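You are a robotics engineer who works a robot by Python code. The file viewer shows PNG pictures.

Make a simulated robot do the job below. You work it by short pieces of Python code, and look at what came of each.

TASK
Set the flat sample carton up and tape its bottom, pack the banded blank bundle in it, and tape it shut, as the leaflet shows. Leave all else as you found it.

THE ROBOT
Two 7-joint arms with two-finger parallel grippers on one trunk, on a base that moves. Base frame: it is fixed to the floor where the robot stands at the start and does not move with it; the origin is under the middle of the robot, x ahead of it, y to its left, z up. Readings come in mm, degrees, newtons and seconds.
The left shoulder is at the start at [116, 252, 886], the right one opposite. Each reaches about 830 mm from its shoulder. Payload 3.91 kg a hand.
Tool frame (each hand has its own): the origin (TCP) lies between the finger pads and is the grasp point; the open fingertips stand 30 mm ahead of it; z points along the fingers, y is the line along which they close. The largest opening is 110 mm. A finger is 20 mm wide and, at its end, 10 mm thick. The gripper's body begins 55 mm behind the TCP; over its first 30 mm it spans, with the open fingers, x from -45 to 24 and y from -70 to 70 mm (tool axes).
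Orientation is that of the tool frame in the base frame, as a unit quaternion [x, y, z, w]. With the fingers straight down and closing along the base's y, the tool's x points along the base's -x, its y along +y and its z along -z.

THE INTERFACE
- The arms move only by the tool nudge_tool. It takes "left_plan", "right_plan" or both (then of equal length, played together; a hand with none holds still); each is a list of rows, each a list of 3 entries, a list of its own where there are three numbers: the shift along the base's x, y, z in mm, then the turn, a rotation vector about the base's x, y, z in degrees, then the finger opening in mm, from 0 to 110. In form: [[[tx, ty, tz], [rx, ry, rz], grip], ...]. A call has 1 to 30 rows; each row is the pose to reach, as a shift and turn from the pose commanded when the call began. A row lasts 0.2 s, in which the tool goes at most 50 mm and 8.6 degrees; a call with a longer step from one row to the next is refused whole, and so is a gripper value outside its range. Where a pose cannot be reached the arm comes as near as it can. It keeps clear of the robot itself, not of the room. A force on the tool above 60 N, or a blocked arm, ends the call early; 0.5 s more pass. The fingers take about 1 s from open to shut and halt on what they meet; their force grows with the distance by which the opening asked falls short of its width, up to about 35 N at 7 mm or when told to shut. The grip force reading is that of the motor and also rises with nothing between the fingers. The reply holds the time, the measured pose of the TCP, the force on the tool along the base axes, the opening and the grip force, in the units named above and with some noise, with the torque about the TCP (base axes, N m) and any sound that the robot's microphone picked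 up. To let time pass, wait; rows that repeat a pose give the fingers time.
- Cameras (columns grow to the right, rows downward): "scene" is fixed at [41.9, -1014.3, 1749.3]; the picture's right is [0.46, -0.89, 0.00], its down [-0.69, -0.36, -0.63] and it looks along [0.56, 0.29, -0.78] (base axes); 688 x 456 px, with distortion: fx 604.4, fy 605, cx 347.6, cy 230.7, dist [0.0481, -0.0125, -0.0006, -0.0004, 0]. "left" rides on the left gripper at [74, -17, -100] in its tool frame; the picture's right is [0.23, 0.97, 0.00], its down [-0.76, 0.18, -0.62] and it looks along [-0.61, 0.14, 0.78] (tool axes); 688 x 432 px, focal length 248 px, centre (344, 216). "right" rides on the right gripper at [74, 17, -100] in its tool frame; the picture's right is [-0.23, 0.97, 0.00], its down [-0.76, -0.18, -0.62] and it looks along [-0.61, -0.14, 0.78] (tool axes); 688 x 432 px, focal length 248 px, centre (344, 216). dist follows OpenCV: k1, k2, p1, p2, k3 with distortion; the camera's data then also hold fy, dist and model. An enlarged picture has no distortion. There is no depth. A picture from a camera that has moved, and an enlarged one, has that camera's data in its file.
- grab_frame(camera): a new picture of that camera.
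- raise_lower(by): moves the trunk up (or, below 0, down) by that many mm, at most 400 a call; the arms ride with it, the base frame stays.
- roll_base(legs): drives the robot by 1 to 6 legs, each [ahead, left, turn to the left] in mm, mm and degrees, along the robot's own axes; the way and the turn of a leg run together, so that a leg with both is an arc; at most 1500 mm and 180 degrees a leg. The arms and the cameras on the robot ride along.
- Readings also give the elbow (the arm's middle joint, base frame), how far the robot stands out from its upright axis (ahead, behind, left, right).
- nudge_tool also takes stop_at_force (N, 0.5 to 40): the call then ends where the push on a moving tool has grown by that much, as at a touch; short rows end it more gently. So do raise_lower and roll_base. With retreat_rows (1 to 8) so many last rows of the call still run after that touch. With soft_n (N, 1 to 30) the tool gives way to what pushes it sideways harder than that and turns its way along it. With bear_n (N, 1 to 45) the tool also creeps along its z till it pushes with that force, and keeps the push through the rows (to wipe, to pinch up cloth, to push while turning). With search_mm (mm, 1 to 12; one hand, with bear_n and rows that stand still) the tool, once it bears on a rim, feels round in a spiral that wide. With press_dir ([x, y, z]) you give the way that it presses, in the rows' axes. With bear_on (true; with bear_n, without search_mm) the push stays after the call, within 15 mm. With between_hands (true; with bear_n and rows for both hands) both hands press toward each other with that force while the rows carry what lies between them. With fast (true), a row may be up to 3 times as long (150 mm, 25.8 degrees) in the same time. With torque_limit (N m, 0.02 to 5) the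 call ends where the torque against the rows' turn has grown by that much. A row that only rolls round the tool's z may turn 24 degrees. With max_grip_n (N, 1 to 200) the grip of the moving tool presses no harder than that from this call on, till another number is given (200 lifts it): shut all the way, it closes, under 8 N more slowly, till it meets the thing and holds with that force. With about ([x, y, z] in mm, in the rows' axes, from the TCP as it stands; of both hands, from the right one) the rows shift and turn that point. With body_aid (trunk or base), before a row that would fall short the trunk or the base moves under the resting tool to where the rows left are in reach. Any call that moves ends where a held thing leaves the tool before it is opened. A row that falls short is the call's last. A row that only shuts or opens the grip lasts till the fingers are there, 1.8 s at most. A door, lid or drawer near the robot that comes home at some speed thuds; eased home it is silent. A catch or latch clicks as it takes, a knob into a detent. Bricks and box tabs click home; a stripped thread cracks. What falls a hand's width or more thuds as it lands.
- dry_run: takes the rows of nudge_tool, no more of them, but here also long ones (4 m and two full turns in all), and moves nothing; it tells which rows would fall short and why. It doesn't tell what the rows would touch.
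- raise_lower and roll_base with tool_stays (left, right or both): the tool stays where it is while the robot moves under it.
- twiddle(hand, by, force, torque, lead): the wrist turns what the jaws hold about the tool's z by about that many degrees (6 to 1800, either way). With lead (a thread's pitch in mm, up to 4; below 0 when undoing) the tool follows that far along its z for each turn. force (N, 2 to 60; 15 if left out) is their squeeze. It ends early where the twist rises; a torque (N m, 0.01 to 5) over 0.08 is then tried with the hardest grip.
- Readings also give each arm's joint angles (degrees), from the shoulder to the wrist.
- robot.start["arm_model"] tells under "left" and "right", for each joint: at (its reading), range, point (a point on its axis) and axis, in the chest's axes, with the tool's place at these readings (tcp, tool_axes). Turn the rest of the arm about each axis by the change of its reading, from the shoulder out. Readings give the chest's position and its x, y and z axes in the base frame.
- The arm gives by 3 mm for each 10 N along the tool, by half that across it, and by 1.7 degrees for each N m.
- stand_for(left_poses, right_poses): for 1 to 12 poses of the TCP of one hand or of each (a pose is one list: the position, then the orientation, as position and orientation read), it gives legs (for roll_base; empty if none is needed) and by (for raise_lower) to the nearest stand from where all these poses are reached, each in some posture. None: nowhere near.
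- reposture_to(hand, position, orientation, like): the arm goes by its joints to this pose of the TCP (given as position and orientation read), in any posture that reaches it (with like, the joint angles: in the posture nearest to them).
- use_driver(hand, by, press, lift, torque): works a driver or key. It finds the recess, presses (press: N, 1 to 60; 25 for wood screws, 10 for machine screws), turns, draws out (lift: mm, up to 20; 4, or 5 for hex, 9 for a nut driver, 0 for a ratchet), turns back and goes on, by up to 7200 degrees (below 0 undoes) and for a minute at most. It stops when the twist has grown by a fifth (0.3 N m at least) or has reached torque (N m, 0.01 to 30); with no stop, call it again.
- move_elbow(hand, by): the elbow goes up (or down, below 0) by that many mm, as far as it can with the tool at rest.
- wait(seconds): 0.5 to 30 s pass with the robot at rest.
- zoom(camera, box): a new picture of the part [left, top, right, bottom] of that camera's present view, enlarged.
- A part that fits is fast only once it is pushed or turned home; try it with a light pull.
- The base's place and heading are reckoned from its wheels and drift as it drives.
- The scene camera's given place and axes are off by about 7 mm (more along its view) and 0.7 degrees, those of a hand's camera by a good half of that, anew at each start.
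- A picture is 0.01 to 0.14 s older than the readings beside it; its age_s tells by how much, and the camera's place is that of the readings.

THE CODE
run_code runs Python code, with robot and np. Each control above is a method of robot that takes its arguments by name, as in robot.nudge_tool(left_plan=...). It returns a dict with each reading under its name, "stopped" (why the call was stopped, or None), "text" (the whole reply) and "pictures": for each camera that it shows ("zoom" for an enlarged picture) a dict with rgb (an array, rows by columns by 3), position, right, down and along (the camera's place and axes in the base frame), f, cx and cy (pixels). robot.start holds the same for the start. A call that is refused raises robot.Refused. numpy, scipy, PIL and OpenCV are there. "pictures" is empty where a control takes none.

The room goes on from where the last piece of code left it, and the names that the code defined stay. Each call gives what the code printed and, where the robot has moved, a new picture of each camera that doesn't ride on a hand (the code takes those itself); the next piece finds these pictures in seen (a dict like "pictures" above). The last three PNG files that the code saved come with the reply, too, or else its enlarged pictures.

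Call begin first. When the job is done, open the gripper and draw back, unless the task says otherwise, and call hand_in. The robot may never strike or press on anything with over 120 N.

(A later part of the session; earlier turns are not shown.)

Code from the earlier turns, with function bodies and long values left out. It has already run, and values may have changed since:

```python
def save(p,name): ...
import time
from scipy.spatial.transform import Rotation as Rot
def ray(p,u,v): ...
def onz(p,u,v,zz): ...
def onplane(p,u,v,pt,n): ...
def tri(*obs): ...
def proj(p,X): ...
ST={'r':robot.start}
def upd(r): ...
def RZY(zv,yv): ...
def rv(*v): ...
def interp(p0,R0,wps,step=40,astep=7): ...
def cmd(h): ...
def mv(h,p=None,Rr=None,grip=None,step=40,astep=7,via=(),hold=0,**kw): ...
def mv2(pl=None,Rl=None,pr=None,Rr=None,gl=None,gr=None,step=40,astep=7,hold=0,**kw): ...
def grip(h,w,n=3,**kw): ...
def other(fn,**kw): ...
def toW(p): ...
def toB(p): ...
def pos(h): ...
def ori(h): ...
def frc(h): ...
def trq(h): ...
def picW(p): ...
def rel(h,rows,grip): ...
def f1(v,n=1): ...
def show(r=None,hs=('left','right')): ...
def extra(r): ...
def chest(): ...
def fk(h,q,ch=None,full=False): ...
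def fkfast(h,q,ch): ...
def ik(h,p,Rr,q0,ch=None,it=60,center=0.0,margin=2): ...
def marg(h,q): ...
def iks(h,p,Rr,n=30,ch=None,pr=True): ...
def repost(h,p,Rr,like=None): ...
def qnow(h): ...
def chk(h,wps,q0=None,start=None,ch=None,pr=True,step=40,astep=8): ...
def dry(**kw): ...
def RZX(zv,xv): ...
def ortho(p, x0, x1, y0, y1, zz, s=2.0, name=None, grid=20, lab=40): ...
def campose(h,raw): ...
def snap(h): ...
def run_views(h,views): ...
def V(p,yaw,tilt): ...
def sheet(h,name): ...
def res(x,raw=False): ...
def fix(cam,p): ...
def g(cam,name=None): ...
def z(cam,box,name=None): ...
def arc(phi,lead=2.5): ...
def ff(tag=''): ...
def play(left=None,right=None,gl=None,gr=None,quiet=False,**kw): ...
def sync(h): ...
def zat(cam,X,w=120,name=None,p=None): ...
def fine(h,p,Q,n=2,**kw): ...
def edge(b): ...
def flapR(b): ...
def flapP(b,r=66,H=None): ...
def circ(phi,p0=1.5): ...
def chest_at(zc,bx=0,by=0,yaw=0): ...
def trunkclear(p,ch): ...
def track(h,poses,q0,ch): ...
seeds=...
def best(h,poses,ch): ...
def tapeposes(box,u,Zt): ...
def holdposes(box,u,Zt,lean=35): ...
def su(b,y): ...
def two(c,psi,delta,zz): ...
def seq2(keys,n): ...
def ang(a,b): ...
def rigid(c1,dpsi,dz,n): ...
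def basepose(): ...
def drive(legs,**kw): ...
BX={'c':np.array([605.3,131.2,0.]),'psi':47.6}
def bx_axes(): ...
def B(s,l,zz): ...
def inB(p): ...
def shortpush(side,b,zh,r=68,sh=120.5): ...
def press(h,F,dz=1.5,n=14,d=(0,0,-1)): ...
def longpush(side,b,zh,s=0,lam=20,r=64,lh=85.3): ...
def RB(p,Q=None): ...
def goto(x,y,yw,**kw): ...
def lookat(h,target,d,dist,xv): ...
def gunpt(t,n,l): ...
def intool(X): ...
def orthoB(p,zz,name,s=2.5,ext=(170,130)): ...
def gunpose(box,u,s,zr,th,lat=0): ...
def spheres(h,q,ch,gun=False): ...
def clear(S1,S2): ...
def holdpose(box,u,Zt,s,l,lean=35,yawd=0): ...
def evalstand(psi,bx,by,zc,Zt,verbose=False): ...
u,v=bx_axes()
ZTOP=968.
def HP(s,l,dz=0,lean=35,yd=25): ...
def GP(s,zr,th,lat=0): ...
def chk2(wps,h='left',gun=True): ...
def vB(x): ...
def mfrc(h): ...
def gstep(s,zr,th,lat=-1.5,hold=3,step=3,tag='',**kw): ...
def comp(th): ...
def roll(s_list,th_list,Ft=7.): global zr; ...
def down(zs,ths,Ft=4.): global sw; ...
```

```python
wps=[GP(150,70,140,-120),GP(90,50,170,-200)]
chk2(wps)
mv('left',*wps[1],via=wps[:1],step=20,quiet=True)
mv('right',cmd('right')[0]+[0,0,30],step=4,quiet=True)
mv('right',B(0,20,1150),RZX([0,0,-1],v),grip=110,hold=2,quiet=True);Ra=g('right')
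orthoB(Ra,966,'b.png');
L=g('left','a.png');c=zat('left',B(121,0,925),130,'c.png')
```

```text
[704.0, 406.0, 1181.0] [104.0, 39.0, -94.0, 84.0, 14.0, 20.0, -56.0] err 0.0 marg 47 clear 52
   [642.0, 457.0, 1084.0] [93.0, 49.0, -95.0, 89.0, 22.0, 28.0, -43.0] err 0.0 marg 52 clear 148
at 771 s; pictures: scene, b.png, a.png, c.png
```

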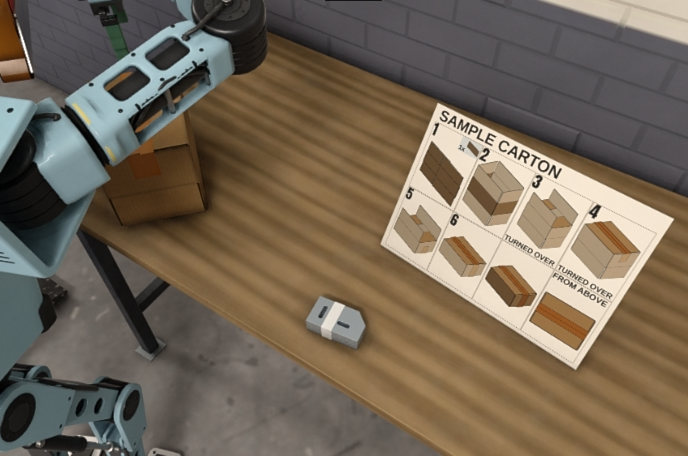

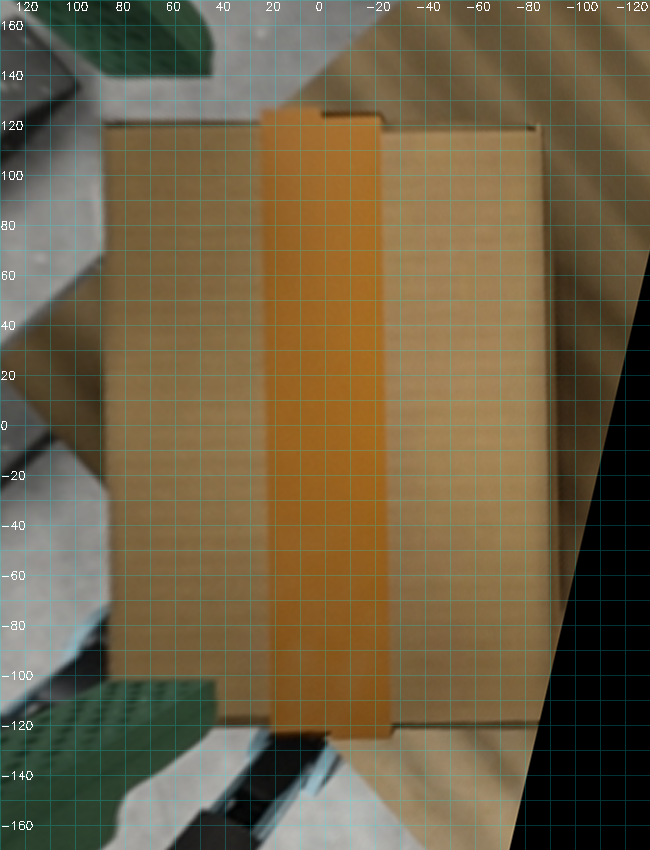

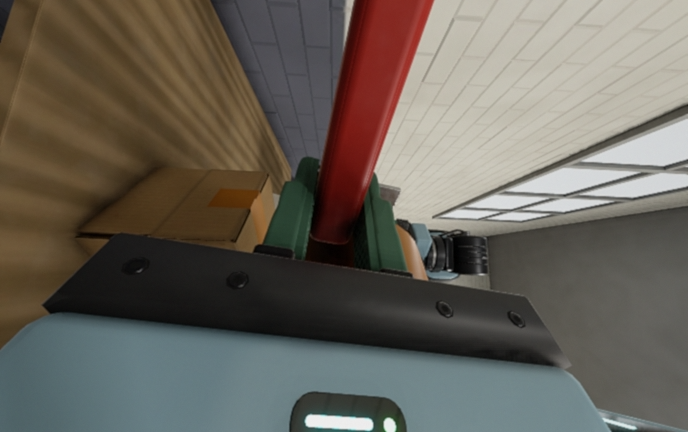

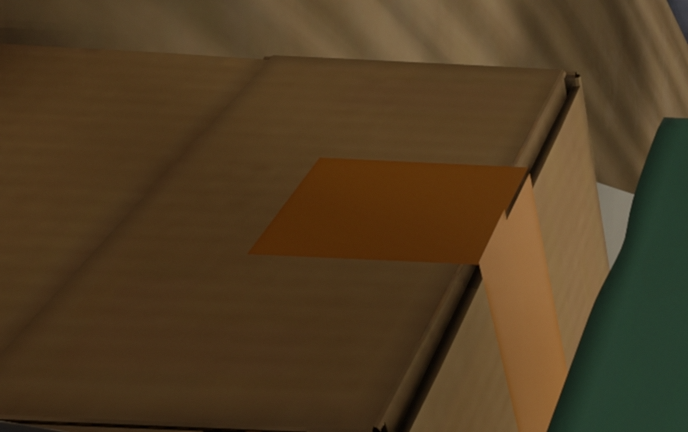

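```python
print('far tail',[f1(inB(onplane(c,*uv,B(122,0,0),u))) for uv in ((248,253),(320,158),(480,264),(526,169))])
def sq(box,vv,side,zc,tilt,roll,half=87.5):
    # side=+1: right wall (+v). hand points along -side*v. roll about +v axis (deg). camera below at roll 0
    Z=np.array([0,0,1.]);zd=-side*vv
    Q=Rot.from_rotvec(vv*roll,degrees=True)*RZX(zd,-Z)
    tip=np.array([box[0],box[1],zc])+side*half*vv
    if tilt:
        ax=np.cross(zd,-Z);T=Rot.from_rotvec(ax*tilt,degrees=True);e=tip+10*Z
        tip=e+T.apply(tip-e);Q=T*Q
    return tip-30*Q.apply([0,0,1]),Q
def flipposes(box,vv,side,sg):
    return [sq(box,vv,side,887,20,0),sq(box,vv,side,980,0,0)]+[sq(box,vv,side,980,0,sg*r_) for r_ in (30,60,90,120,150,180)]+[sq(box,vv,side,858,22,sg*180)]
seeds2=seeds+[[s_[0],s_[1],s_[2],s_[3],s_[4],s_[5],q7] for s_ in seeds[:2] for q7 in (-120,120)]+[[80,60,-70,90,0,-70,q7] for q7 in (-120,0,120)]+[[80,60,-70,90,0,70,q7] for q7 in (-120,0,120)]
t0=time.time()
for psi in (0,12,26):
    vv=np.array([np.sin(np.radians(psi)),-np.cos(np.radians(psi)),0])
    for bx,by in ((460,0),(520,0),(460,60)):
        for sg in (1,-1):
            ch=chest_at(1180);o=[]
            for h,side in (('left',-1),('right',1)):
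                ps=flipposes((bx,by),vv,side,sg)
                a=max((track(h,ps,s_,ch) for s_ in seeds2),key=lambda t:t[0]);o.append((round(a[0]),f1(a[1],0)))
            print(psi,bx,by,sg,o)
print(time.time()-t0)
```

```text
far tail [[122.0, -19.2, 906.3], [122.0, 28.0, 907.2], [122.0, -19.7, 967.4], [122.0, 27.1, 967.3]]
0 460 0 1 [(43, [47.0, 35.0, -31.0, 97.0, -77.0, 66.0, -70.0]), (43, [50.0, 39.0, -38.0, 97.0, -73.0, 61.0, -72.0])]
0 460 0 -1 [(30, [56.0, 44.0, -48.0, 97.0, 115.0, -55.0, 105.0]), (30, [56.0, 44.0, -48.0, 97.0, 115.0, -55.0, 105.0])]
0 520 0 1 [(53, [65.0, 37.0, -51.0, 82.0, -62.0, 60.0, -79.0]), (53, [65.0, 37.0, -51.0, 82.0, -62.0, 60.0, -79.0])]
0 520 0 -1 [(33, [62.0, 35.0, -45.0, 82.0, 114.0, -63.0, 102.0]), (33, [62.0, 35.0, -45.0, 82.0, 114.0, -63.0, 102.0])]
0 460 60 1 [(46, [48.0, 44.0, -33.0, 94.0, -66.0, 66.0, -78.0]), (42, [53.0, 33.0, -43.0, 97.0, -79.0, 57.0, -66.0])]
0 460 60 -1 [(23, [53.0, 49.0, -43.0, 94.0, 121.0, -61.0, 99.0]), (39, [58.0, 37.0, -51.0, 97.0, 107.0, -51.0, 113.0])]
12 460 0 1 [(29, [32.0, 28.0, -17.0, 110.0, -94.0, 64.0, -58.0]), (42, [65.0, 37.0, -51.0, 82.0, -60.0, 70.0, -84.0])]
12 460 0 -1 [(29, [56.0, 53.0, -58.0, 110.0, 111.0, -32.0, 115.0]), (25, [66.0, 37.0, -52.0, 82.0, 120.0, -70.0, 96.0])]
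12 520 0 1 [(42, [42.0, 26.0, -20.0, 97.0, -92.0, 66.0, -62.0]), (35, [75.0, 29.0, -55.0, 63.0, -57.0, 76.0, -91.0])]
12 520 0 -1 [(40, [54.0, 42.0, -45.0, 97.0, 106.0, -46.0, 115.0]), (27, [73.0, 28.0, -50.0, 63.0, 119.0, -78.0, 91.0])]
12 460 60 1 [(32, [29.0, 30.0, -8.0, 108.0, -88.0, 71.0, -64.0]), (47, [67.0, 31.0, -54.0, 82.0, -64.0, 66.0, -80.0])]
12 460 60 -1 [(25, [46.0, 56.0, -43.0, 108.0, 118.0, -42.0, 107.0]), (31, [67.0, 31.0, -54.0, 82.0, 116.0, -66.0, 100.0])]
26 460 0 1 [(16, [23.0, 33.0, -21.0, 122.0, -110.0, 47.0, -40.0]), (23, [77.0, 26.0, -59.0, 60.0, -56.0, 87.0, -96.0])]
26 460 0 -1 [(16, [30.0, 43.0, -32.0, 122.0, 71.0, -36.0, 146.0]), (19, [78.0, 27.0, -61.0, 60.0, 126.0, -86.0, 83.0])]
26 520 0 1 [(27, [34.0, 31.0, -24.0, 112.0, -106.0, 48.0, -43.0]), (12, [90.0, 11.0, -72.0, 21.0, -47.0, 98.0, -112.0])]
26 520 0 -1 [(27, [88.0, 54.0, -100.0, 112.0, 108.0, 0.0, 134.0]), (8, [88.0, 10.0, -55.0, 21.0, 117.0, -100.0, 69.0])]
26 460 60 1 [(18, [17.0, 31.0, -7.0, 121.0, -100.0, 56.0, -52.0]), (28, [78.0, 20.0, -60.0, 59.0, -58.0, 83.0, -93.0])]
26 460 60 -1 [(18, [62.0, 68.0, -74.0, 121.0, 118.0, -8.0, 114.0]), (23, [79.0, 21.0, -62.0, 59.0, 123.0, -82.0, 86.0])]
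29.14851713180542
at 771 s; pictures: none, as the robot has not moved
```

```python
mv('left',cmd('left')[0]+[0,0,70],quiet=True)
pr,Qr=RB([350,-330,1150],RZX([0,0,-1],[0.3,-1,0]));mv('right',pr,Qr,quiet=True)
goto(211,-155,30)
n47=np.array([np.cos(np.radians(47)),np.sin(np.radians(47)),0]);Qp47=RZX([0,0,-1],n47)
v47=np.cross(n47,[0,0,1.])
Qmid=RZX(v47*0.7+[0,0,-0.7],n47)
wps=[(np.array([660,120,1130.]),Qmid),(np.array([630,-100,1060.]),Qp47),(np.array([630,-130,900.]),Qp47),(np.array([630,-130,815.]),Qp47)]
chk2(wps);dry(left=wps);
```

```text
t 777.5 stopped: None baseW [212.2, -147.1] 31.2 chestW [223.7, -141.3, 1228.7]
  left [646.6, 279.7, 1155.6] z [0.84, -0.55, -0.0] y [-0.09, -0.15, 0.98] F [-0.3, -0.4, -3.5] T [0.23, -0.13, -0.02] w 21.6 gf 35.1
    q [105.2, 51.1, -100.7, 92.7, 23.7, 25.0, -37.0] elb [185.0, 410.0, 1216.0]
  right [681.1, -252.9, 1149.1] z [-0.01, -0.0, -1.0] y [-0.67, -0.74, 0.01] F [0.6, 0.3, -0.3] T [-0.03, -0.0, 0.0] w 109.5 gf 0.0
    q [112.5, 71.6, -74.8, 125.5, 105.1, -106.4, -50.6] elb [641.0, -546.0, 1248.0]
   [660.0, 120.0, 1130.0] [148.0, 13.0, -143.0, 97.0, 11.0, 22.0, 18.0] err 0.0 marg 4 clear 196
   [630.0, -100.0, 1060.0] [133.0, -21.0, -115.0, 72.0, -53.0, 68.0, 96.0] err 0.0 marg 2 clear 36
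   [630.0, -130.0, 900.0] [84.0, -21.0, -90.0, 63.0, -112.0, 88.0, 101.0] err 1.2 marg 2 clear 29
   [630.0, -130.0, 815.0] [69.0, -21.0, -84.0, 55.0, -129.0, 86.0, 94.0] err 22.9 marg 2 clear 73
left hand would fall short: row 3, 4 (row 3: the arm would meet the robot's body; short by 126.0 mm and 0.0 degrees; no clear posture reaches the last pose from here; it does with the base -71.0 mm ahead and -71.0 to the left; it does with the tool turned by [-11.0, -10.0, 0.0] degrees about the base axes; with body_aid the robot looks for a place from which the rows are in reach)
at 778 s; pictures: scene
```

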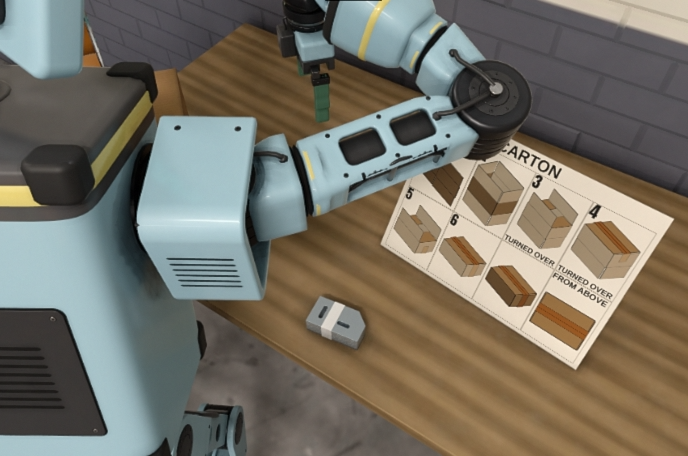

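```python
goto(130,-230,0)
n40=np.array([np.cos(np.radians(35)),np.sin(np.radians(35)),0]);Qpk=RZX([0,0,-1],n40);v40=np.cross(n40,[0,0,1.])
Qmid=RZX(v40*0.7+[0,0,-0.7],n40)
wps=[(np.array([680,-110,1110.]),Qmid),(np.array([650,-130,1020.]),Qpk),(np.array([650,-130,900.]),Qpk),(np.array([650,-130,815.]),Qpk)]
chk2(wps);dry(left=wps);
```

```text
t 780.4 stopped: None baseW [131.6, -233.4] -0.4 chestW [144.1, -230.2, 1228.3]
  left [724.0, -89.2, 1155.8] z [0.43, -0.9, -0.0] y [-0.16, -0.08, 0.98] F [0.6, 0.5, -4.7] T [0.11, -0.21, 0.0] w 21.6 gf 34.7
    q [105.2, 51.1, -100.7, 92.6, 23.7, 25.0, -37.0] elb [394.0, 257.0, 1215.0]
  right [478.9, -563.5, 1149.1] z [-0.01, 0.0, -1.0] y [-0.96, -0.29, 0.01] F [0.9, -0.2, 0.5] T [0.01, -0.03, 0.01] w 109.5 gf 0.0
    q [112.5, 71.7, -74.7, 125.5, 105.0, -106.3, -50.7] elb [294.0, -792.0, 1247.0]
   [680.0, -110.0, 1110.0] [147.0, 31.0, -145.0, 105.0, -32.0, 13.0, 59.0] err 0.0 marg 2 clear 308
   [650.0, -130.0, 1020.0] [134.0, 12.0, -136.0, 86.0, -54.0, 58.0, 87.0] err 0.0 marg 3 clear 308
   [650.0, -130.0, 900.0] [115.0, 13.0, -130.0, 81.0, -72.0, 55.0, 94.0] err 0.0 marg 13 clear 334
   [650.0, -130.0, 815.0] [101.0, 13.0, -125.0, 72.0, -82.0, 55.0, 93.0] err 0.0 marg 18 clear 360
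every row is in reach
at 780 s; pictures: scene
```

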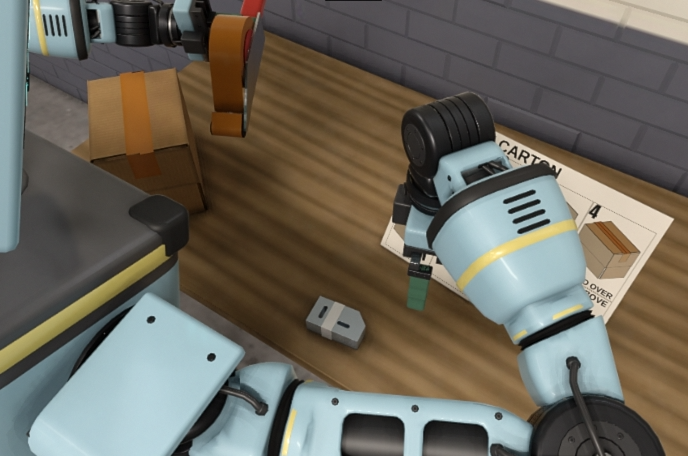

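```python
def boxclear(S,ztop):
    d=S[:,:3]-BX['c'];u,v=bx_axes();b=np.c_[np.abs(d@u)-122,np.abs(d@v)-88,d[:,2]-ztop]
    return (np.linalg.norm(np.maximum(b,0),axis=1)-S[:,3]).min()
n40=np.array([np.cos(np.radians(15)),np.sin(np.radians(15)),0]);Qpk=RZX([0,0,-1],n40);v40=np.cross(n40,[0,0,1.])
Qmid=RZX(v40*0.7+[0,0,-0.7],n40)
wps=[(np.array([690,-130,1110.]),Qmid),(np.array([660,-170,1020.]),Qpk),(np.array([660,-170,900.]),Qpk)]
chk2(wps)
for wp in wps:
    r=mv('left',*wp,step=20,astep=5,quiet=True);print(f1(qnow('left'),0),'box',round(boxclear(spheres('left',qnow('left'),chest(),True),967)));ff()
L=g('left','a.png')
```

```text
[690.0, -130.0, 1110.0] [141.0, 28.0, -142.0, 91.0, -5.0, 32.0, 18.0] err 0.0 marg 5 clear 308
   [660.0, -170.0, 1020.0] [135.0, 2.0, -141.0, 79.0, -43.0, 56.0, 63.0] err 0.0 marg 3 clear 298
   [660.0, -170.0, 900.0] [116.0, 5.0, -134.0, 74.0, -63.0, 53.0, 71.0] err 0.0 marg 7 clear 300
[141.0, 29.0, -141.0, 92.0, -7.0, 31.0, 19.0] box 142
 L [686.8, -124.2, 1111.2] [0.5, -1.3, -4.5] R [479.0, -563.7, 1149.0] [-1.0, 0.3, 0.7] 
[136.0, 4.0, -140.0, 82.0, -46.0, 56.0, 65.0] box 133
 L [657.9, -165.4, 1022.3] [-0.7, 0.8, -4.1] R [478.2, -563.3, 1149.9] [0.7, -0.4, 0.4] 
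[112.0, 9.0, -126.0, 76.0, -73.0, 58.0, 75.0] box 73
 L [658.1, -164.1, 901.8] [-0.3, -0.7, -4.4] R [477.8, -563.4, 1150.0] [0.1, -0.3, 0.7]
at 788 s; pictures: scene, a.png
```

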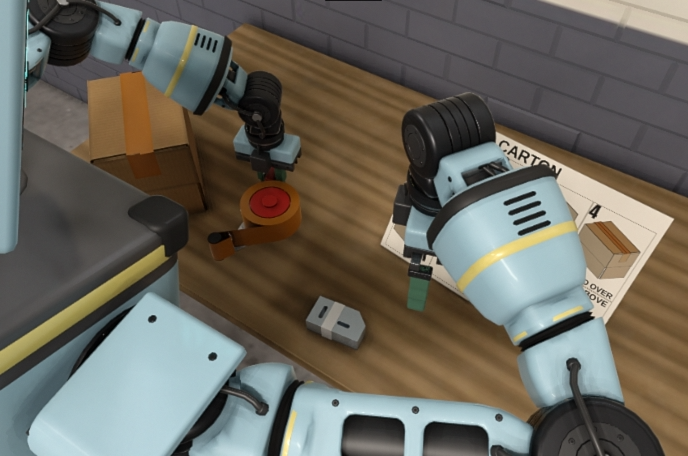

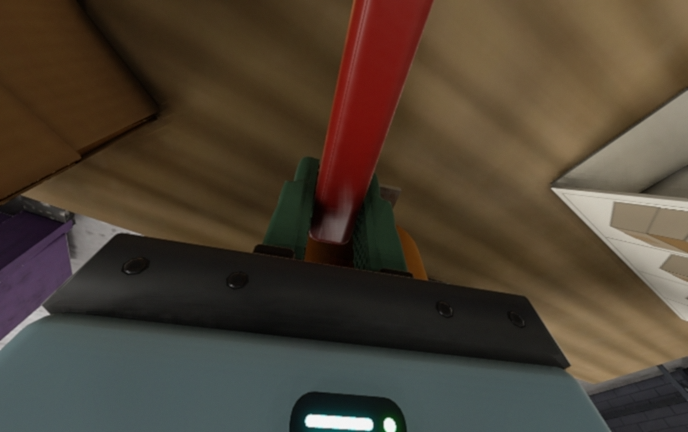

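```python
sync('left');mv('left',[658,-165,830],Qpk,step=12,quiet=True,hold=1);ff()
for i in range(16):
    mv('left',cmd('left')[0]+[0,0,-2 if i>2 else -3],step=3,hold=2,quiet=True)
    if mfrc('left')[2]>-0.3: break
ff();print(trq('left'),'box',round(boxclear(spheres('left',qnow('left'),chest(),True),967)))
PARK=(pos('left').copy(),ori('left'),basepose())
grip('left',44,4,quiet=True);ff()
mv('left',cmd('left')[0]+[0,0,100],step=12,quiet=True,hold=1)
L=g('left','a.png');PARKimg=L;show()
```

```text
L [657.4, -165.1, 826.5] [-0.3, 0.1, -4.3] R [478.0, -563.3, 1149.9] [0.8, 0.1, 0.5] 
 L [656.4, -166.1, 813.0] [-0.3, 2.0, 4.8] R [477.6, -563.2, 1149.7] [-0.1, -0.4, 0.6] 
[ 0.1 -0.3 -0. ] box 62
 L [656.8, -166.0, 813.0] [-0.2, 0.3, 0.7] R [477.9, -563.4, 1150.0] [0.2, -0.7, 0.1] 
t 799.8 stopped: None baseW [131.5, -233.5] -0.5 chestW [144.8, -229.8, 1228.6]
  left [656.1, -167.5, 912.1] z [0.0, 0.0, -1.0] y [0.26, -0.97, 0.0] F [0.5, -0.2, -0.4] T [-0.02, 0.02, -0.02] w 43.7 gf 0.0
    q [111.9, 10.3, -123.1, 76.2, -74.8, 60.9, 75.2] elb [495.0, 55.0, 1243.0]
  right [477.7, -563.3, 1150.0] z [-0.01, 0.0, -1.0] y [-0.96, -0.29, 0.01] F [0.3, -0.6, -0.2] T [-0.02, -0.02, -0.01] w 109.5 gf 0.1
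    q [111.0, 71.6, -73.5, 125.5, 104.8, -106.6, -50.6] elb [291.0, -793.0, 1242.0]
at 800 s; pictures: scene, a.png
```

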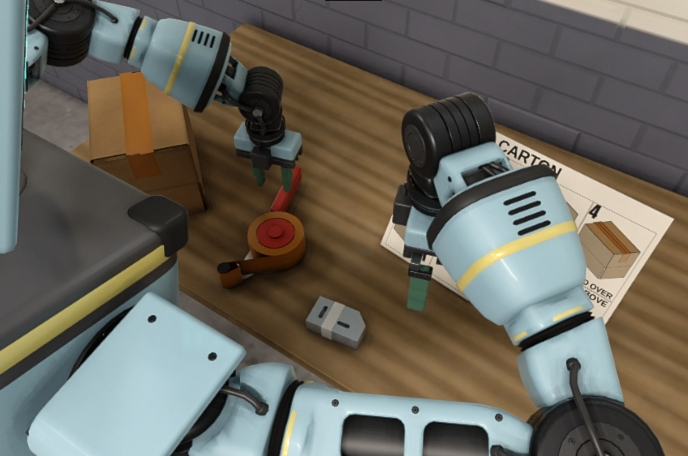

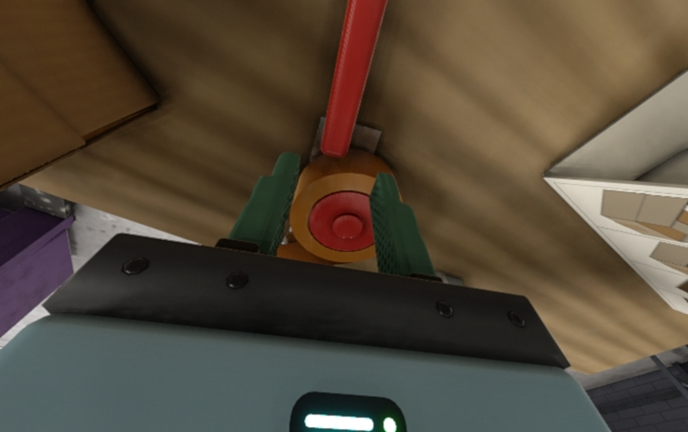

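```python
mv('left',[600,-100,1100],Qpk,quiet=True)
pl,Ql=RB([430,250,1130],RZX([0,0,-1],[0,1,0]));chk2([(pl,Ql)],gun=False);mv('left',pl,Ql,quiet=True)
goto(60,-200,0)
pr,Qr=RB([380,-330,1130],RZX([0,0.25,-1],[0,-1,0]))
q,e,ea,_=ik('right',pr,Qr,[105,65,-75,120,-80,90,130],center=0.1);print(q,e,ea)
repost('right',pr,Qr,q)
goto(211,-155,30)
other('raise_lower',by=-40)
wps=[(B(0,20,1120),RZX([0,0,-1],v))];chk2(wps,'right',False)
```

```text
[564.0, 13.0, 1130.0] [137.0, 50.0, -111.0, 112.0, -71.0, 86.0, 147.0] err 0.0 marg 25 clear 343
t 805.9 stopped: None baseW [60.1, -200.6] 0.0 chestW [73.5, -197.1, 1226.4]
  left [489.8, 44.0, 1129.8] z [-0.0, -0.0, -1.0] y [1.0, -0.01, -0.0] F [-0.5, 0.3, -0.2] T [0.0, 0.0, 0.02] w 43.7 gf 0.1
    q [147.3, 45.9, -124.9, 111.7, -65.1, 77.9, 144.0] elb [289.0, 277.0, 1371.0]
  right [406.4, -530.1, 1149.4] z [-0.0, 0.0, -1.0] y [-0.96, -0.29, 0.0] F [-0.5, -0.3, 0.1] T [0.03, 0.04, 0.01] w 109.5 gf 0.1
    q [111.8, 71.6, -72.9, 125.6, 105.2, -107.0, -50.4] elb [220.0, -755.0, 1242.0]
[111.7  74.7 -79.1 117.8 -70.9  93.7 135.7] 0.011703870442797974 0.006709657550022942
t 812.0 stopped: None baseW [59.8, -200.4] 0.0 chestW [74.1, -196.6, 1223.5]
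  right [441.0, -530.0, 1130.7] z [-0.0, 0.24, -0.97] y [-1.0, 0.0, 0.0] F [-0.8, -0.5, -0.9] T [-0.01, -0.0, -0.04] w 109.5 gf 0.1
    q [112.2, 74.7, -78.5, 117.7, -70.6, 94.2, 136.0] elb [210.0, -760.0, 1237.0]
t 815.0 stopped: None baseW [209.1, -147.5] 31.8 chestW [220.9, -143.0, 1223.6]
  left [444.1, 279.5, 1129.1] z [-0.0, -0.0, -1.0] y [0.86, 0.52, -0.0] F [0.3, -0.6, 1.1] T [0.01, 0.02, 0.03] w 43.7 gf 0.0
    q [148.1, 46.2, -124.6, 112.0, -64.9, 78.4, 144.1] elb [156.0, 376.0, 1368.0]
  right [706.5, -234.7, 1130.2] z [-0.13, 0.21, -0.97] y [-0.85, -0.53, -0.0] F [-0.2, 0.3, 0.5] T [0.0, -0.02, 0.01] w 109.5 gf 0.0
    q [112.2, 74.8, -78.5, 117.8, -70.6, 94.1, 135.9] elb [630.0, -553.0, 1237.0]
t 816.1 stopped: None baseW [209.1, -147.5] 31.8 chestW [236.1, -133.1, 1182.1]
  left [444.4, 281.6, 1090.0] z [0.0, 0.0, -1.0] y [0.86, 0.52, 0.0] F [-0.1, 0.7, -0.7] T [0.02, 0.0, 0.02] w 43.7 gf 0.0
    q [124.7, 53.4, -85.0, 115.8, -77.2, 99.7, 153.4] elb [175.0, 415.0, 1223.0]
  right [708.0, -234.3, 1089.7] z [-0.13, 0.21, -0.97] y [-0.85, -0.52, -0.0] F [-0.7, 0.7, -0.7] T [-0.01, -0.01, 0.0] w 109.5 gf 0.1
    q [88.8, 72.6, -42.8, 121.2, -73.5, 103.6, 140.3] elb [646.0, -538.0, 1146.0]
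   [629.0, 112.0, 1120.0] [127.0, 9.0, -86.0, 80.0, -77.0, 98.0, 146.0] err 0.0 marg 9 clear 128
at 816 s; pictures: scene
```

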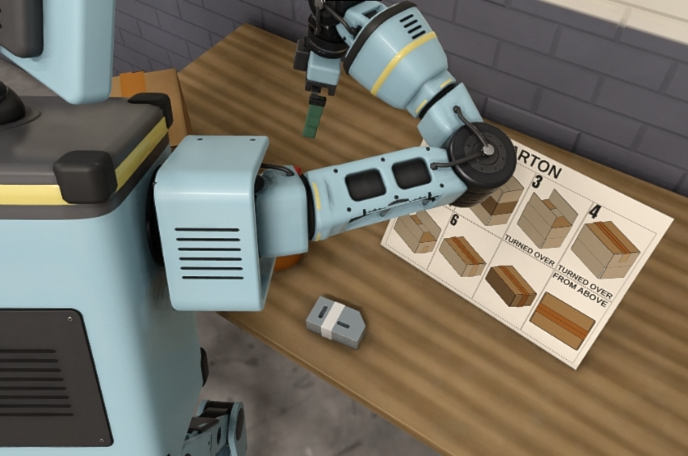

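```python
mv('right',B(0,10,1125),RZX([0,0,-1],v),grip=110,hold=2,quiet=True);Ra=g('right')
orthoB(Ra,966,'b.png');
```

```text
at 819 s; pictures: scene, b.png
```

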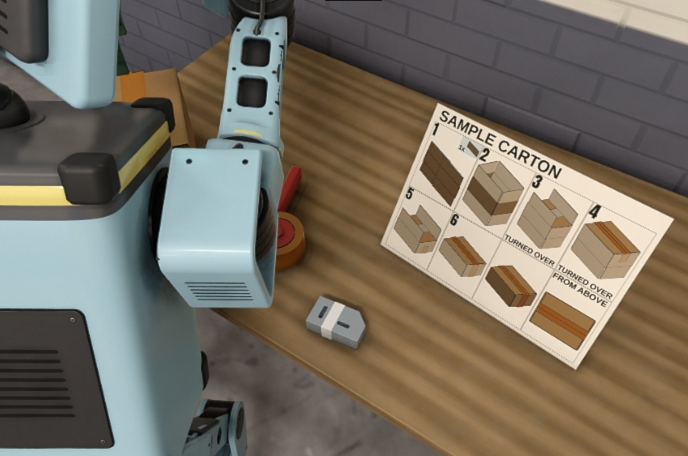

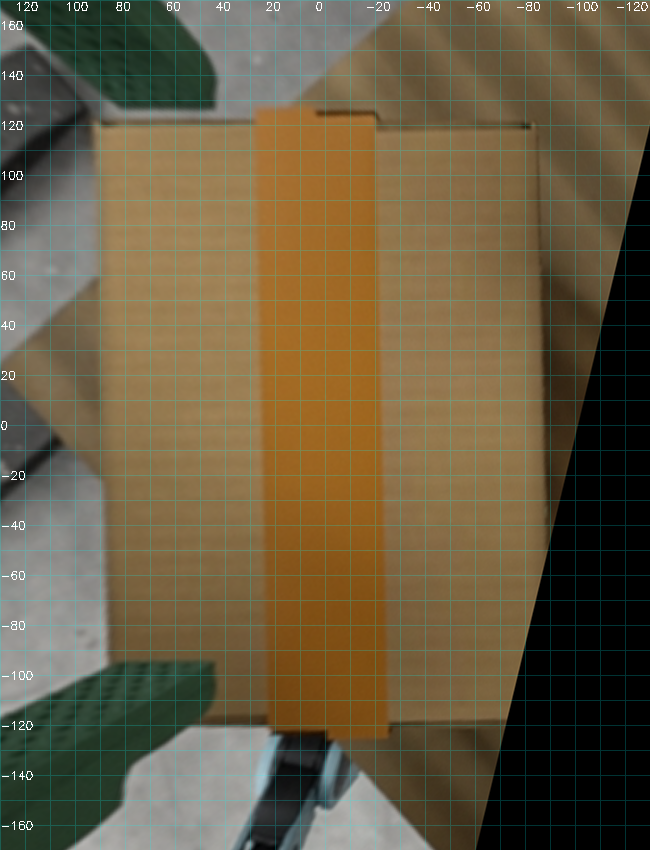

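```python
BX['c']=B(0.5,-1,0);BX['psi']+=1.7;u,v=bx_axes();print(BX)
def SQ(side,zc,tilt,roll,half=88.3): return sq(BX['c'],v,side,zc,tilt,roll,half)
def chk3(h,wps):
    p0,R0=cmd(h);q=qnow(h);ch=chest()
    for wp in wps:
        w=0;m=99;zl=999
        for p,Q in interp(p0,R0,[wp],25,6):
            q,e,ea,pts=ik(h,p,Q,q,ch,it=16,center=0.02);w=max(w,e+3*ea);m=min(m,marg(h,q));S=spheres(h,q,ch)
            ov=S[:,0]+S[:,3]>425
            if ov.any(): zl=min(zl,(S[ov,2]-S[ov,3]).min()-779)
        p0,R0=wp;print('  ',h,f1(p0,0),f1(q,0),'err',round(w,1),'marg',round(m),'above table',round(zl),'elb',f1(pts[3],0))
PATH={}
for h,side in (('left',-1),('right',1)):
    PATH[h]=[SQ(side,1040,45,0,150),SQ(side,900,22,0,125),SQ(side,887,20,0,100),SQ(side,985,20,0),SQ(side,985,0,0)]+[SQ(side,985,0,r_) for r_ in (60,120,180)]+[SQ(side,985,22,180),SQ(side,858.5,22,180)]
    chk3(h,PATH[h])
```

```text
{'c': array([613.7, 127. ,   0. ]), 'psi': 48.85}
   left [479.0, 244.0, 1064.0] [111.0, 70.0, -81.0, 124.0, -71.0, 54.0, 158.0] err 0.0 marg 14 above table 259 elb [86.0, 426.0, 1164.0]
   left [496.0, 230.0, 912.0] [75.0, 67.0, -77.0, 115.0, -46.0, 23.0, 105.0] err 0.0 marg 18 above table 111 elb [75.0, 410.0, 1072.0]
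   left [515.0, 214.0, 898.0] [73.0, 62.0, -77.0, 113.0, -45.0, 21.0, 102.0] err 0.0 marg 30 above table 53 elb [94.0, 406.0, 1052.0]
   left [523.0, 206.0, 996.0] [93.0, 66.0, -86.0, 121.0, -53.0, 20.0, 124.0] err 0.0 marg 23 above table 77 elb [101.0, 422.0, 1110.0]
   left [525.0, 205.0, 985.0] [57.0, 59.0, -54.0, 115.0, -23.0, 25.0, 83.0] err 0.0 marg 24 above table 98 elb [80.0, 389.0, 1016.0]
   left [525.0, 205.0, 985.0] [47.0, 54.0, -40.0, 115.0, -41.0, 30.0, 38.0] err 0.0 marg 29 above table 96 elb [75.0, 368.0, 981.0]
   left [525.0, 205.0, 985.0] [39.0, 47.0, -28.0, 115.0, -56.0, 37.0, -11.0] err 0.0 marg 29 above table 125 elb [76.0, 338.0, 943.0]
   left [525.0, 205.0, 985.0] [35.0, 39.0, -18.0, 115.0, -67.0, 45.0, -64.0] err 0.0 marg 29 above table 128 elb [83.0, 305.0, 910.0]
   left [523.0, 206.0, 997.0] [51.0, 51.0, -31.0, 121.0, -85.0, 49.0, -34.0] err 0.0 marg 23 above table 165 elb [99.0, 370.0, 980.0]
   left [523.0, 206.0, 870.0] [40.0, 46.0, -35.0, 110.0, -83.0, 43.0, -56.0] err 0.0 marg 24 above table 70 elb [82.0, 334.0, 938.0]
   right [748.0, 10.0, 1064.0] [107.0, 40.0, -74.0, 80.0, -56.0, 83.0, 113.0] err 0.0 marg 18 above table 259 elb [719.0, -353.0, 1144.0]
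   right [732.0, 24.0, 912.0] [85.0, 35.0, -71.0, 67.0, -43.0, 76.0, 87.0] err 0.0 marg 34 above table 71 elb [693.0, -344.0, 1035.0]
   right [713.0, 40.0, 898.0] [83.0, 33.0, -71.0, 67.0, -42.0, 73.0, 86.0] err 0.0 marg 40 above table 53 elb [688.0, -335.0, 1023.0]
   right [704.0, 48.0, 996.0] [91.0, 37.0, -70.0, 78.0, -41.0, 71.0, 99.0] err 0.0 marg 42 above table 77 elb [704.0, -347.0, 1064.0]
   right [703.0, 49.0, 985.0] [81.0, 33.0, -63.0, 70.0, -27.0, 76.0, 87.0] err 0.0 marg 39 above table 98 elb [685.0, -337.0, 1016.0]
   right [703.0, 49.0, 985.0] [75.0, 30.0, -53.0, 70.0, -36.0, 79.0, 32.0] err 0.0 marg 36 above table 96 elb [672.0, -331.0, 994.0]
   right [703.0, 49.0, 985.0] [72.0, 27.0, -45.0, 70.0, -43.0, 81.0, -25.0] err 0.0 marg 34 above table 125 elb [662.0, -323.0, 977.0]
   right [703.0, 49.0, 985.0] [69.0, 25.0, -38.0, 70.0, -48.0, 84.0, -82.0] err 0.0 marg 31 above table 114 elb [652.0, -315.0, 965.0]
   right [704.0, 48.0, 997.0] [79.0, 31.0, -48.0, 79.0, -60.0, 81.0, -72.0] err 0.0 marg 32 above table 125 elb [683.0, -330.0, 1013.0]
   right [704.0, 48.0, 870.0] [72.0, 27.0, -53.0, 66.0, -61.0, 79.0, -89.0] err 0.0 marg 34 above table 70 elb [660.0, -319.0, 975.0]
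at 819 s; pictures: none, as the robot has not moved
```

```python
for i,st in ((0,25),(1,18),(2,8)):
    if i==2: sync('left');sync('right')
    mv2(pl=PATH['left'][i][0],Rl=PATH['left'][i][1],pr=PATH['right'][i][0],Rr=PATH['right'][i][1],gl=70,gr=70,step=st,astep=6,hold=1,quiet=True);ff(i)
def fs(tag=''):
    print(tag,'L',f1(inB(pos('left'))),f1(vB(mfrc('left'))),'R',f1(inB(pos('right'))),f1(vB(mfrc('right'))),ST['r']['stopped'] or '')
    return (vB(mfrc('right'))[1]-vB(mfrc('left'))[1])/2
HALF=100.
def sq2(zc,tilt,roll,step=10,astep=5,hold=2,tag=''):
    a_,b_=SQ(-1,zc,tilt,roll,HALF),SQ(1,zc,tilt,roll,HALF)
    mv2(pl=a_[0],Rl=a_[1],pr=b_[0],Rr=b_[1],step=step,astep=astep,hold=hold,quiet=True);return fs(tag)
for HALF in (94,91,89.5,88,87,86,85,84,83):
    f_=sq2(887,20,0,step=2,tag=HALF)
    if f_>8.5: break
show();L=g('left','a.png');R=g('right','b.png')
```

```text
0 L [479.2, 243.3, 1064.1] [0.2, -0.7, 0.3] R [747.5, 11.0, 1065.4] [0.2, 0.5, -0.3] 
1 L [495.0, 231.6, 914.1] [0.1, 0.1, -0.7] R [728.5, 23.1, 912.2] [0.0, -0.4, 0.6] 
2 L [516.5, 211.9, 896.3] [0.7, -0.7, -0.7] R [714.5, 41.0, 898.3] [0.5, -1.3, -0.6] 
94 L [0.2, -123.3, 896.8] [-0.0, -0.1, -0.1] R [2.5, 126.6, 897.2] [-0.3, -0.2, 0.3] 
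91 L [0.6, -120.4, 897.3] [-0.4, -0.9, -0.0] R [2.5, 123.8, 898.9] [0.1, 0.3, 0.1] 
89.5 L [0.1, -117.5, 897.4] [-0.5, -0.7, 0.2] R [1.2, 122.5, 899.7] [-0.2, 0.3, 0.6] 
88 L [-0.0, -118.4, 897.0] [-0.4, -3.6, 0.2] R [1.5, 122.3, 899.8] [1.0, 4.6, -0.3] 
87 L [-0.4, -118.0, 897.1] [-0.2, -6.2, 0.5] R [1.4, 122.7, 899.7] [-0.2, 4.9, 1.9] 
86 L [-0.4, -118.1, 897.1] [0.3, -7.3, 0.5] R [1.4, 122.5, 899.7] [-0.8, 7.6, 1.9] 
85 L [-0.2, -117.9, 897.1] [-0.8, -9.8, 0.8] R [1.3, 122.6, 899.7] [1.0, 9.4, 1.6] 
t 830.9 stopped: None baseW [209.1, -147.5] 31.8 chestW [238.7, -131.9, 1174.9]
  left [524.8, 204.5, 897.1] z [0.71, -0.62, -0.34] y [0.66, 0.75, -0.0] F [-7.6, 6.0, 0.6] T [-0.01, -0.03, -0.12] w 69.7 gf 0.5
    q [71.6, 59.8, -75.4, 111.8, -50.1, 20.8, 107.0] elb [104.0, 404.0, 1041.0]
  right [706.9, 47.3, 899.7] z [-0.71, 0.62, -0.34] y [-0.66, -0.75, -0.0] F [6.6, -5.5, 2.2] T [0.02, 0.04, 0.05] w 69.7 gf 0.1
    q [78.4, 30.6, -62.6, 67.7, -49.9, 75.3, 90.2] elb [678.0, -330.0, 1004.0]
at 831 s; pictures: scene, a.png, b.png
```

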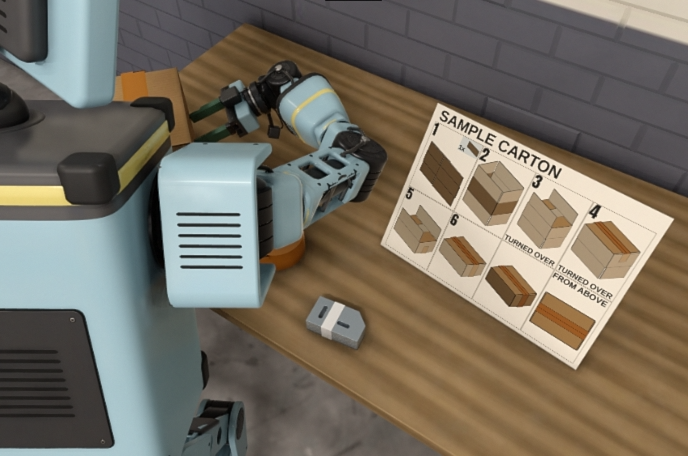

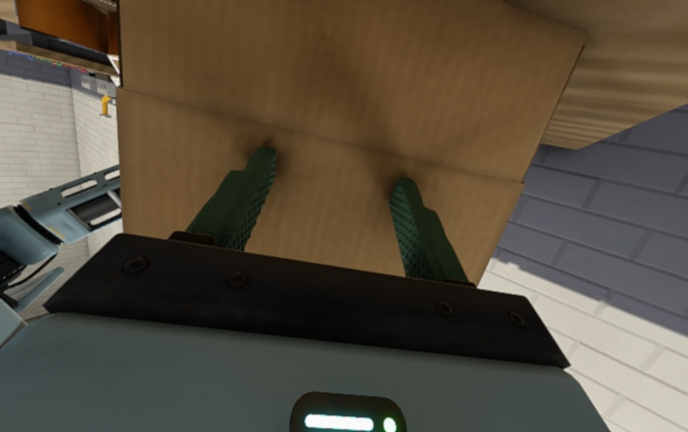

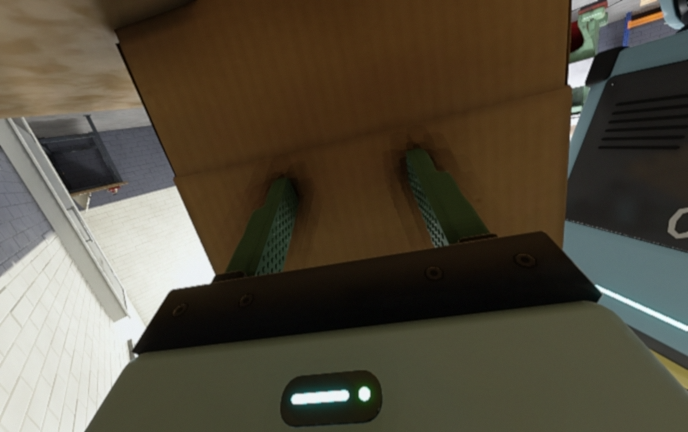

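```python
def sqf(zc,tilt,roll,Ft=11.5,**kw):
    global HALF
    f_=sq2(zc,tilt,roll,tag=f'{zc} {tilt} {roll} h{HALF:.1f}',**kw)
    HALF+=float(np.clip((f_-Ft)*0.25,-1,1.2));return f_
HALF=84.3
ok=True
for k in [(887,20,0),(900,20,0),(935,20,0),(972,20,0),(972,13,0),(972,6,0),(972,0,0)]+[(972,0,r_) for r_ in (15,30,45,60,75,90)]:
    f_=sqf(*k,step=6,astep=3.5)
    if f_<4 or f_>22 or ST['r']['stopped']: ok=False;break
L=g('left','a.png')
```

```text
887 20 0 h84.3 L [0.1, -118.0, 897.1] [-0.6, -11.4, 0.9] R [1.9, 122.4, 899.7] [-0.9, 11.1, 1.8] 
900 20 0 h84.2 L [0.6, -117.7, 907.5] [-1.0, -12.5, -1.2] R [2.3, 121.9, 911.5] [0.9, 12.2, -0.7] 
935 20 0 h84.4 L [0.4, -119.0, 944.3] [0.9, -9.6, -0.7] R [2.9, 121.9, 947.6] [-0.6, 9.2, -0.3] 
972 20 0 h83.9 L [-0.9, -117.9, 981.3] [0.3, -13.0, -0.3] R [2.9, 122.0, 983.1] [-0.8, 13.3, -0.5] 
972 13 0 h84.3 L [0.6, -117.8, 978.6] [0.9, -11.9, -0.5] R [2.8, 122.2, 979.6] [-0.8, 11.5, -0.3] 
972 6 0 h84.4 L [0.6, -117.6, 972.8] [0.3, -11.7, -0.2] R [3.0, 121.6, 976.6] [0.2, 11.7, -0.1] 
972 0 0 h84.4 L [0.4, -116.3, 969.9] [0.5, -10.9, -0.8] R [2.7, 120.2, 971.8] [0.1, 11.6, -0.8] 
972 0 15 h84.4 L [0.3, -117.7, 970.4] [0.2, -11.5, -1.2] R [3.1, 119.9, 971.9] [-0.3, 11.5, -0.1] 
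972 0 30 h84.4 L [0.3, -118.3, 969.9] [0.7, -11.2, -0.9] R [2.9, 120.1, 972.2] [-0.7, 11.9, -0.2] 
972 0 45 h84.4 L [2.6, -117.4, 968.9] [0.6, -11.0, -0.4] R [3.0, 119.2, 973.5] [-0.8, 10.7, -0.3] 
972 0 60 h84.2 L [2.1, -117.3, 969.2] [1.2, -12.5, -1.2] R [2.8, 119.2, 973.7] [-0.7, 12.4, -0.2] 
972 0 75 h84.5 L [2.3, -117.7, 968.9] [1.0, -11.3, -0.9] R [2.8, 119.0, 973.4] [-0.6, 11.0, 0.1] 
972 0 90 h84.4 L [0.8, -116.8, 968.9] [0.6, -13.1, -0.9] R [1.8, 120.0, 972.1] [-0.9, 12.9, -0.6]
at 849 s; pictures: scene, a.png
```

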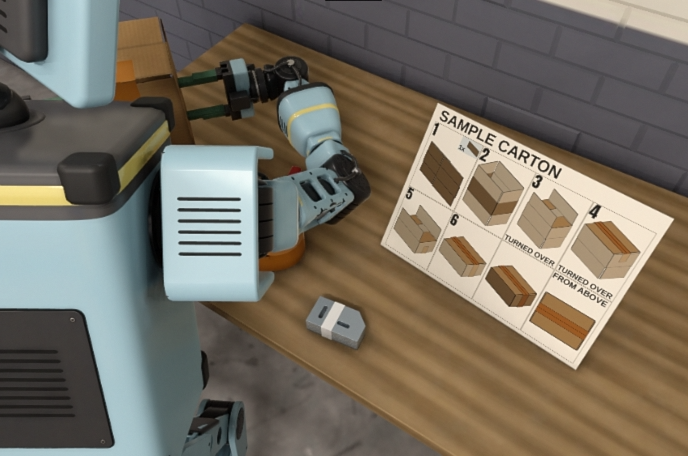

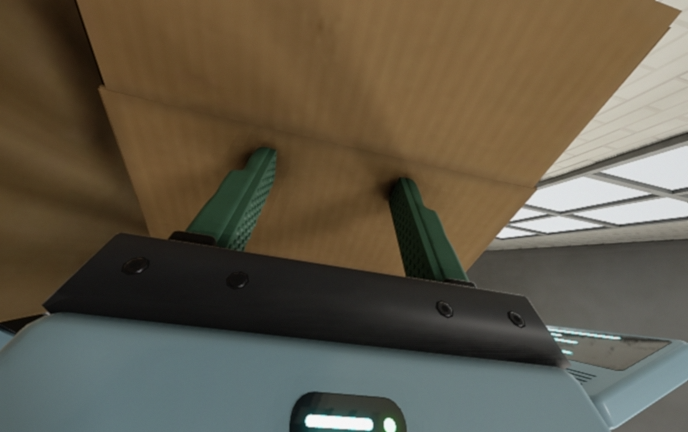

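```python
for k in [(972,0,r_) for r_ in (105,120,135,150,165,180)]+[(972,7,180),(972,14,180),(972,22,180),(930,22,180),(890,22,180),(872,22,180)]:
    f_=sqf(*k,step=6,astep=3.5)
    if f_<4 or f_>22 or ST['r']['stopped']: ok=False;break
if ok:
    for zc in (866,863,861,859,857,855,853):
        sqf(zc,22,180,step=2)
        if mfrc('left')[2]+mfrc('right')[2]>1.5: break
show();L=g('left','a.png');R=g('right','b.png')
```

```text
972 0 105 h84.7 L [2.4, -115.5, 970.6] [1.1, -11.9, -0.7] R [3.2, 121.1, 972.5] [-0.9, 11.7, -0.7] 
972 0 120 h84.8 L [1.0, -117.0, 971.9] [0.7, -10.7, -0.1] R [1.1, 120.6, 973.2] [-1.2, 11.0, -0.9] 
972 0 135 h84.7 L [1.2, -116.0, 970.1] [1.8, -10.8, -1.0] R [1.4, 121.0, 972.7] [-1.6, 10.9, -0.4] 
972 0 150 h84.5 L [1.3, -117.6, 971.2] [1.3, -11.4, -0.3] R [0.9, 121.1, 973.3] [-1.0, 10.8, -0.9] 
972 0 165 h84.4 L [1.5, -116.4, 971.9] [1.4, -11.7, -0.1] R [0.9, 121.0, 973.5] [-1.6, 12.2, -1.2] 
972 0 180 h84.5 L [1.9, -117.0, 971.3] [2.0, -12.7, -0.5] R [1.6, 120.9, 972.9] [-2.4, 12.9, -1.1] 
972 7 180 h84.8 L [3.3, -116.9, 974.2] [0.9, -9.9, -1.0] R [1.1, 121.0, 975.6] [-1.0, 10.5, -1.0] 
972 14 180 h84.5 L [1.0, -118.8, 977.4] [1.3, -10.7, -1.0] R [2.2, 121.7, 979.6] [-1.4, 9.8, -0.8] 
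972 22 180 h84.2 L [0.5, -117.5, 983.2] [2.2, -12.0, -0.8] R [2.9, 120.5, 984.0] [-2.1, 12.4, -0.4] 
930 22 180 h84.4 L [1.2, -117.9, 940.1] [2.1, -11.3, -0.9] R [2.6, 121.4, 942.6] [-1.3, 11.5, -0.2] 
890 22 180 h84.3 L [1.4, -117.7, 901.7] [1.4, -12.2, -0.5] R [0.9, 121.3, 901.9] [-1.3, 11.9, -0.7] 
872 22 180 h84.5 L [1.5, -119.1, 882.2] [1.4, -8.3, -0.6] R [2.2, 122.4, 884.1] [-1.2, 7.6, -0.6] 
866 22 180 h83.6 L [1.6, -117.6, 875.8] [0.9, -11.8, -0.5] R [3.6, 122.2, 877.2] [-1.1, 12.3, -0.6] 
863 22 180 h83.7 L [2.6, -116.9, 873.5] [1.1, -12.4, 1.1] R [2.1, 122.2, 874.7] [-1.2, 13.1, -0.4] 
861 22 180 h84.0 L [2.4, -116.6, 873.3] [2.2, -12.1, 4.6] R [3.1, 121.9, 873.4] [-1.9, 12.4, 2.2] 
t 870.1 stopped: None baseW [209.1, -147.5] 31.8 chestW [238.7, -132.1, 1172.7]
  left [527.5, 205.6, 873.3] z [0.7, -0.61, -0.37] y [-0.66, -0.75, -0.0] F [-8.4, 9.4, 4.1] T [-0.07, -0.13, 0.06] w 69.8 gf 0.2
    q [38.3, 42.3, -29.9, 109.6, -85.9, 47.1, -55.0] elb [86.0, 318.0, 924.0]
  right [707.5, 49.1, 873.4] z [-0.7, 0.61, -0.38] y [0.66, 0.75, 0.01] F [8.0, -9.1, 1.5] T [0.02, -0.02, 0.21] w 70.0 gf 0.9
    q [66.1, 20.2, -35.2, 65.1, -75.5, 88.7, -85.3] elb [637.0, -298.0, 946.0]
at 870 s; pictures: scene, a.png, b.png
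```

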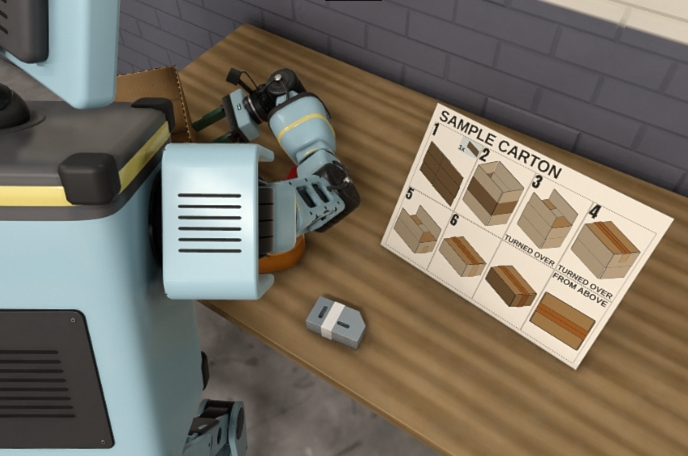

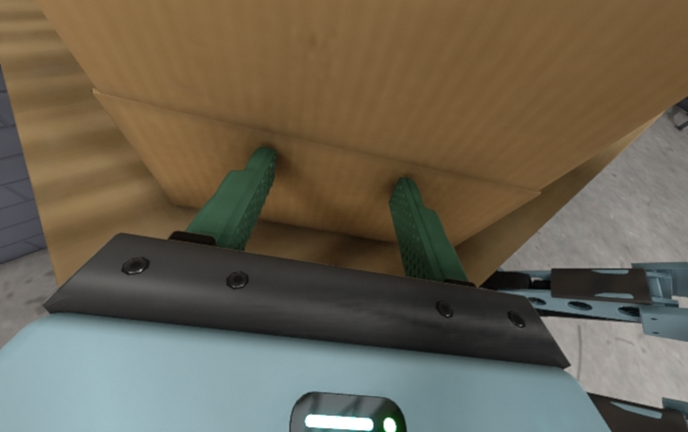

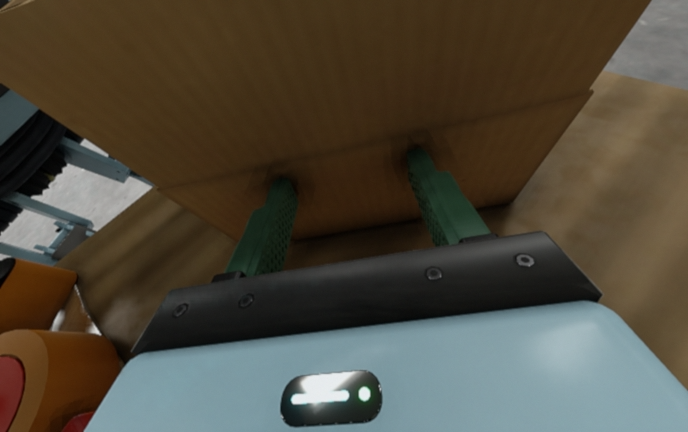

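```python
HALF=89;sq2(863,22,180,step=1.5);HALF=115;sq2(868,22,180,step=6,hold=0)
HALF=150;sq2(1040,35,180,step=25,hold=0)
pl,Ql=RB([420,330,1100],RZX([0,-0.2,-1],[0,-1,0]))
pr,Qr=B(0,0,1110),RZX([0,0,-1],-v)
chk3('left',[(pl,Ql)]);chk3('right',[(pr,Qr)])
mv('left',pl,Ql,quiet=True);mv('right',pr,Qr,grip=110,hold=2)
R=g('right','a.png');orthoB(R,966,'b.png');
```

```text
L [1.1, -119.4, 873.7] [0.5, -1.3, -0.2] R [2.3, 121.4, 874.6] [-0.5, 1.7, -0.4] 
 L [-1.3, -144.7, 879.0] [0.1, -0.5, 0.6] R [1.6, 147.1, 879.1] [0.1, -0.0, -1.0] 
 L [-1.6, -178.1, 1058.6] [0.1, 0.2, 0.2] R [1.0, 178.9, 1059.4] [0.4, 0.3, 0.0] 
   left [392.0, 354.0, 1100.0] [95.0, 64.0, -44.0, 113.0, -78.0, 111.0, -40.0] err 0.0 marg 4 above table 259 elb [108.0, 425.0, 1133.0]
   right [614.0, 127.0, 1110.0] [122.0, 5.0, -78.0, 79.0, -84.0, 105.0, -32.0] err 0.0 marg 10 above table 201 elb [669.0, -166.0, 1220.0]
t 879.2 stopped: None baseW [209.1, -147.5] 31.8 chestW [237.0, -130.3, 1173.9]
  right [615.1, 131.7, 1109.3] z [0.0, 0.0, -1.0] y [0.66, 0.75, 0.0] F [0.4, -0.5, 0.7] T [-0.03, -0.05, -0.03] w 110.0 gf 0.0
    q [123.4, 5.3, -79.5, 77.7, -83.1, 103.1, -33.2] elb [667.0, -165.0, 1227.0]
at 879 s; pictures: scene, a.png, b.png
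```

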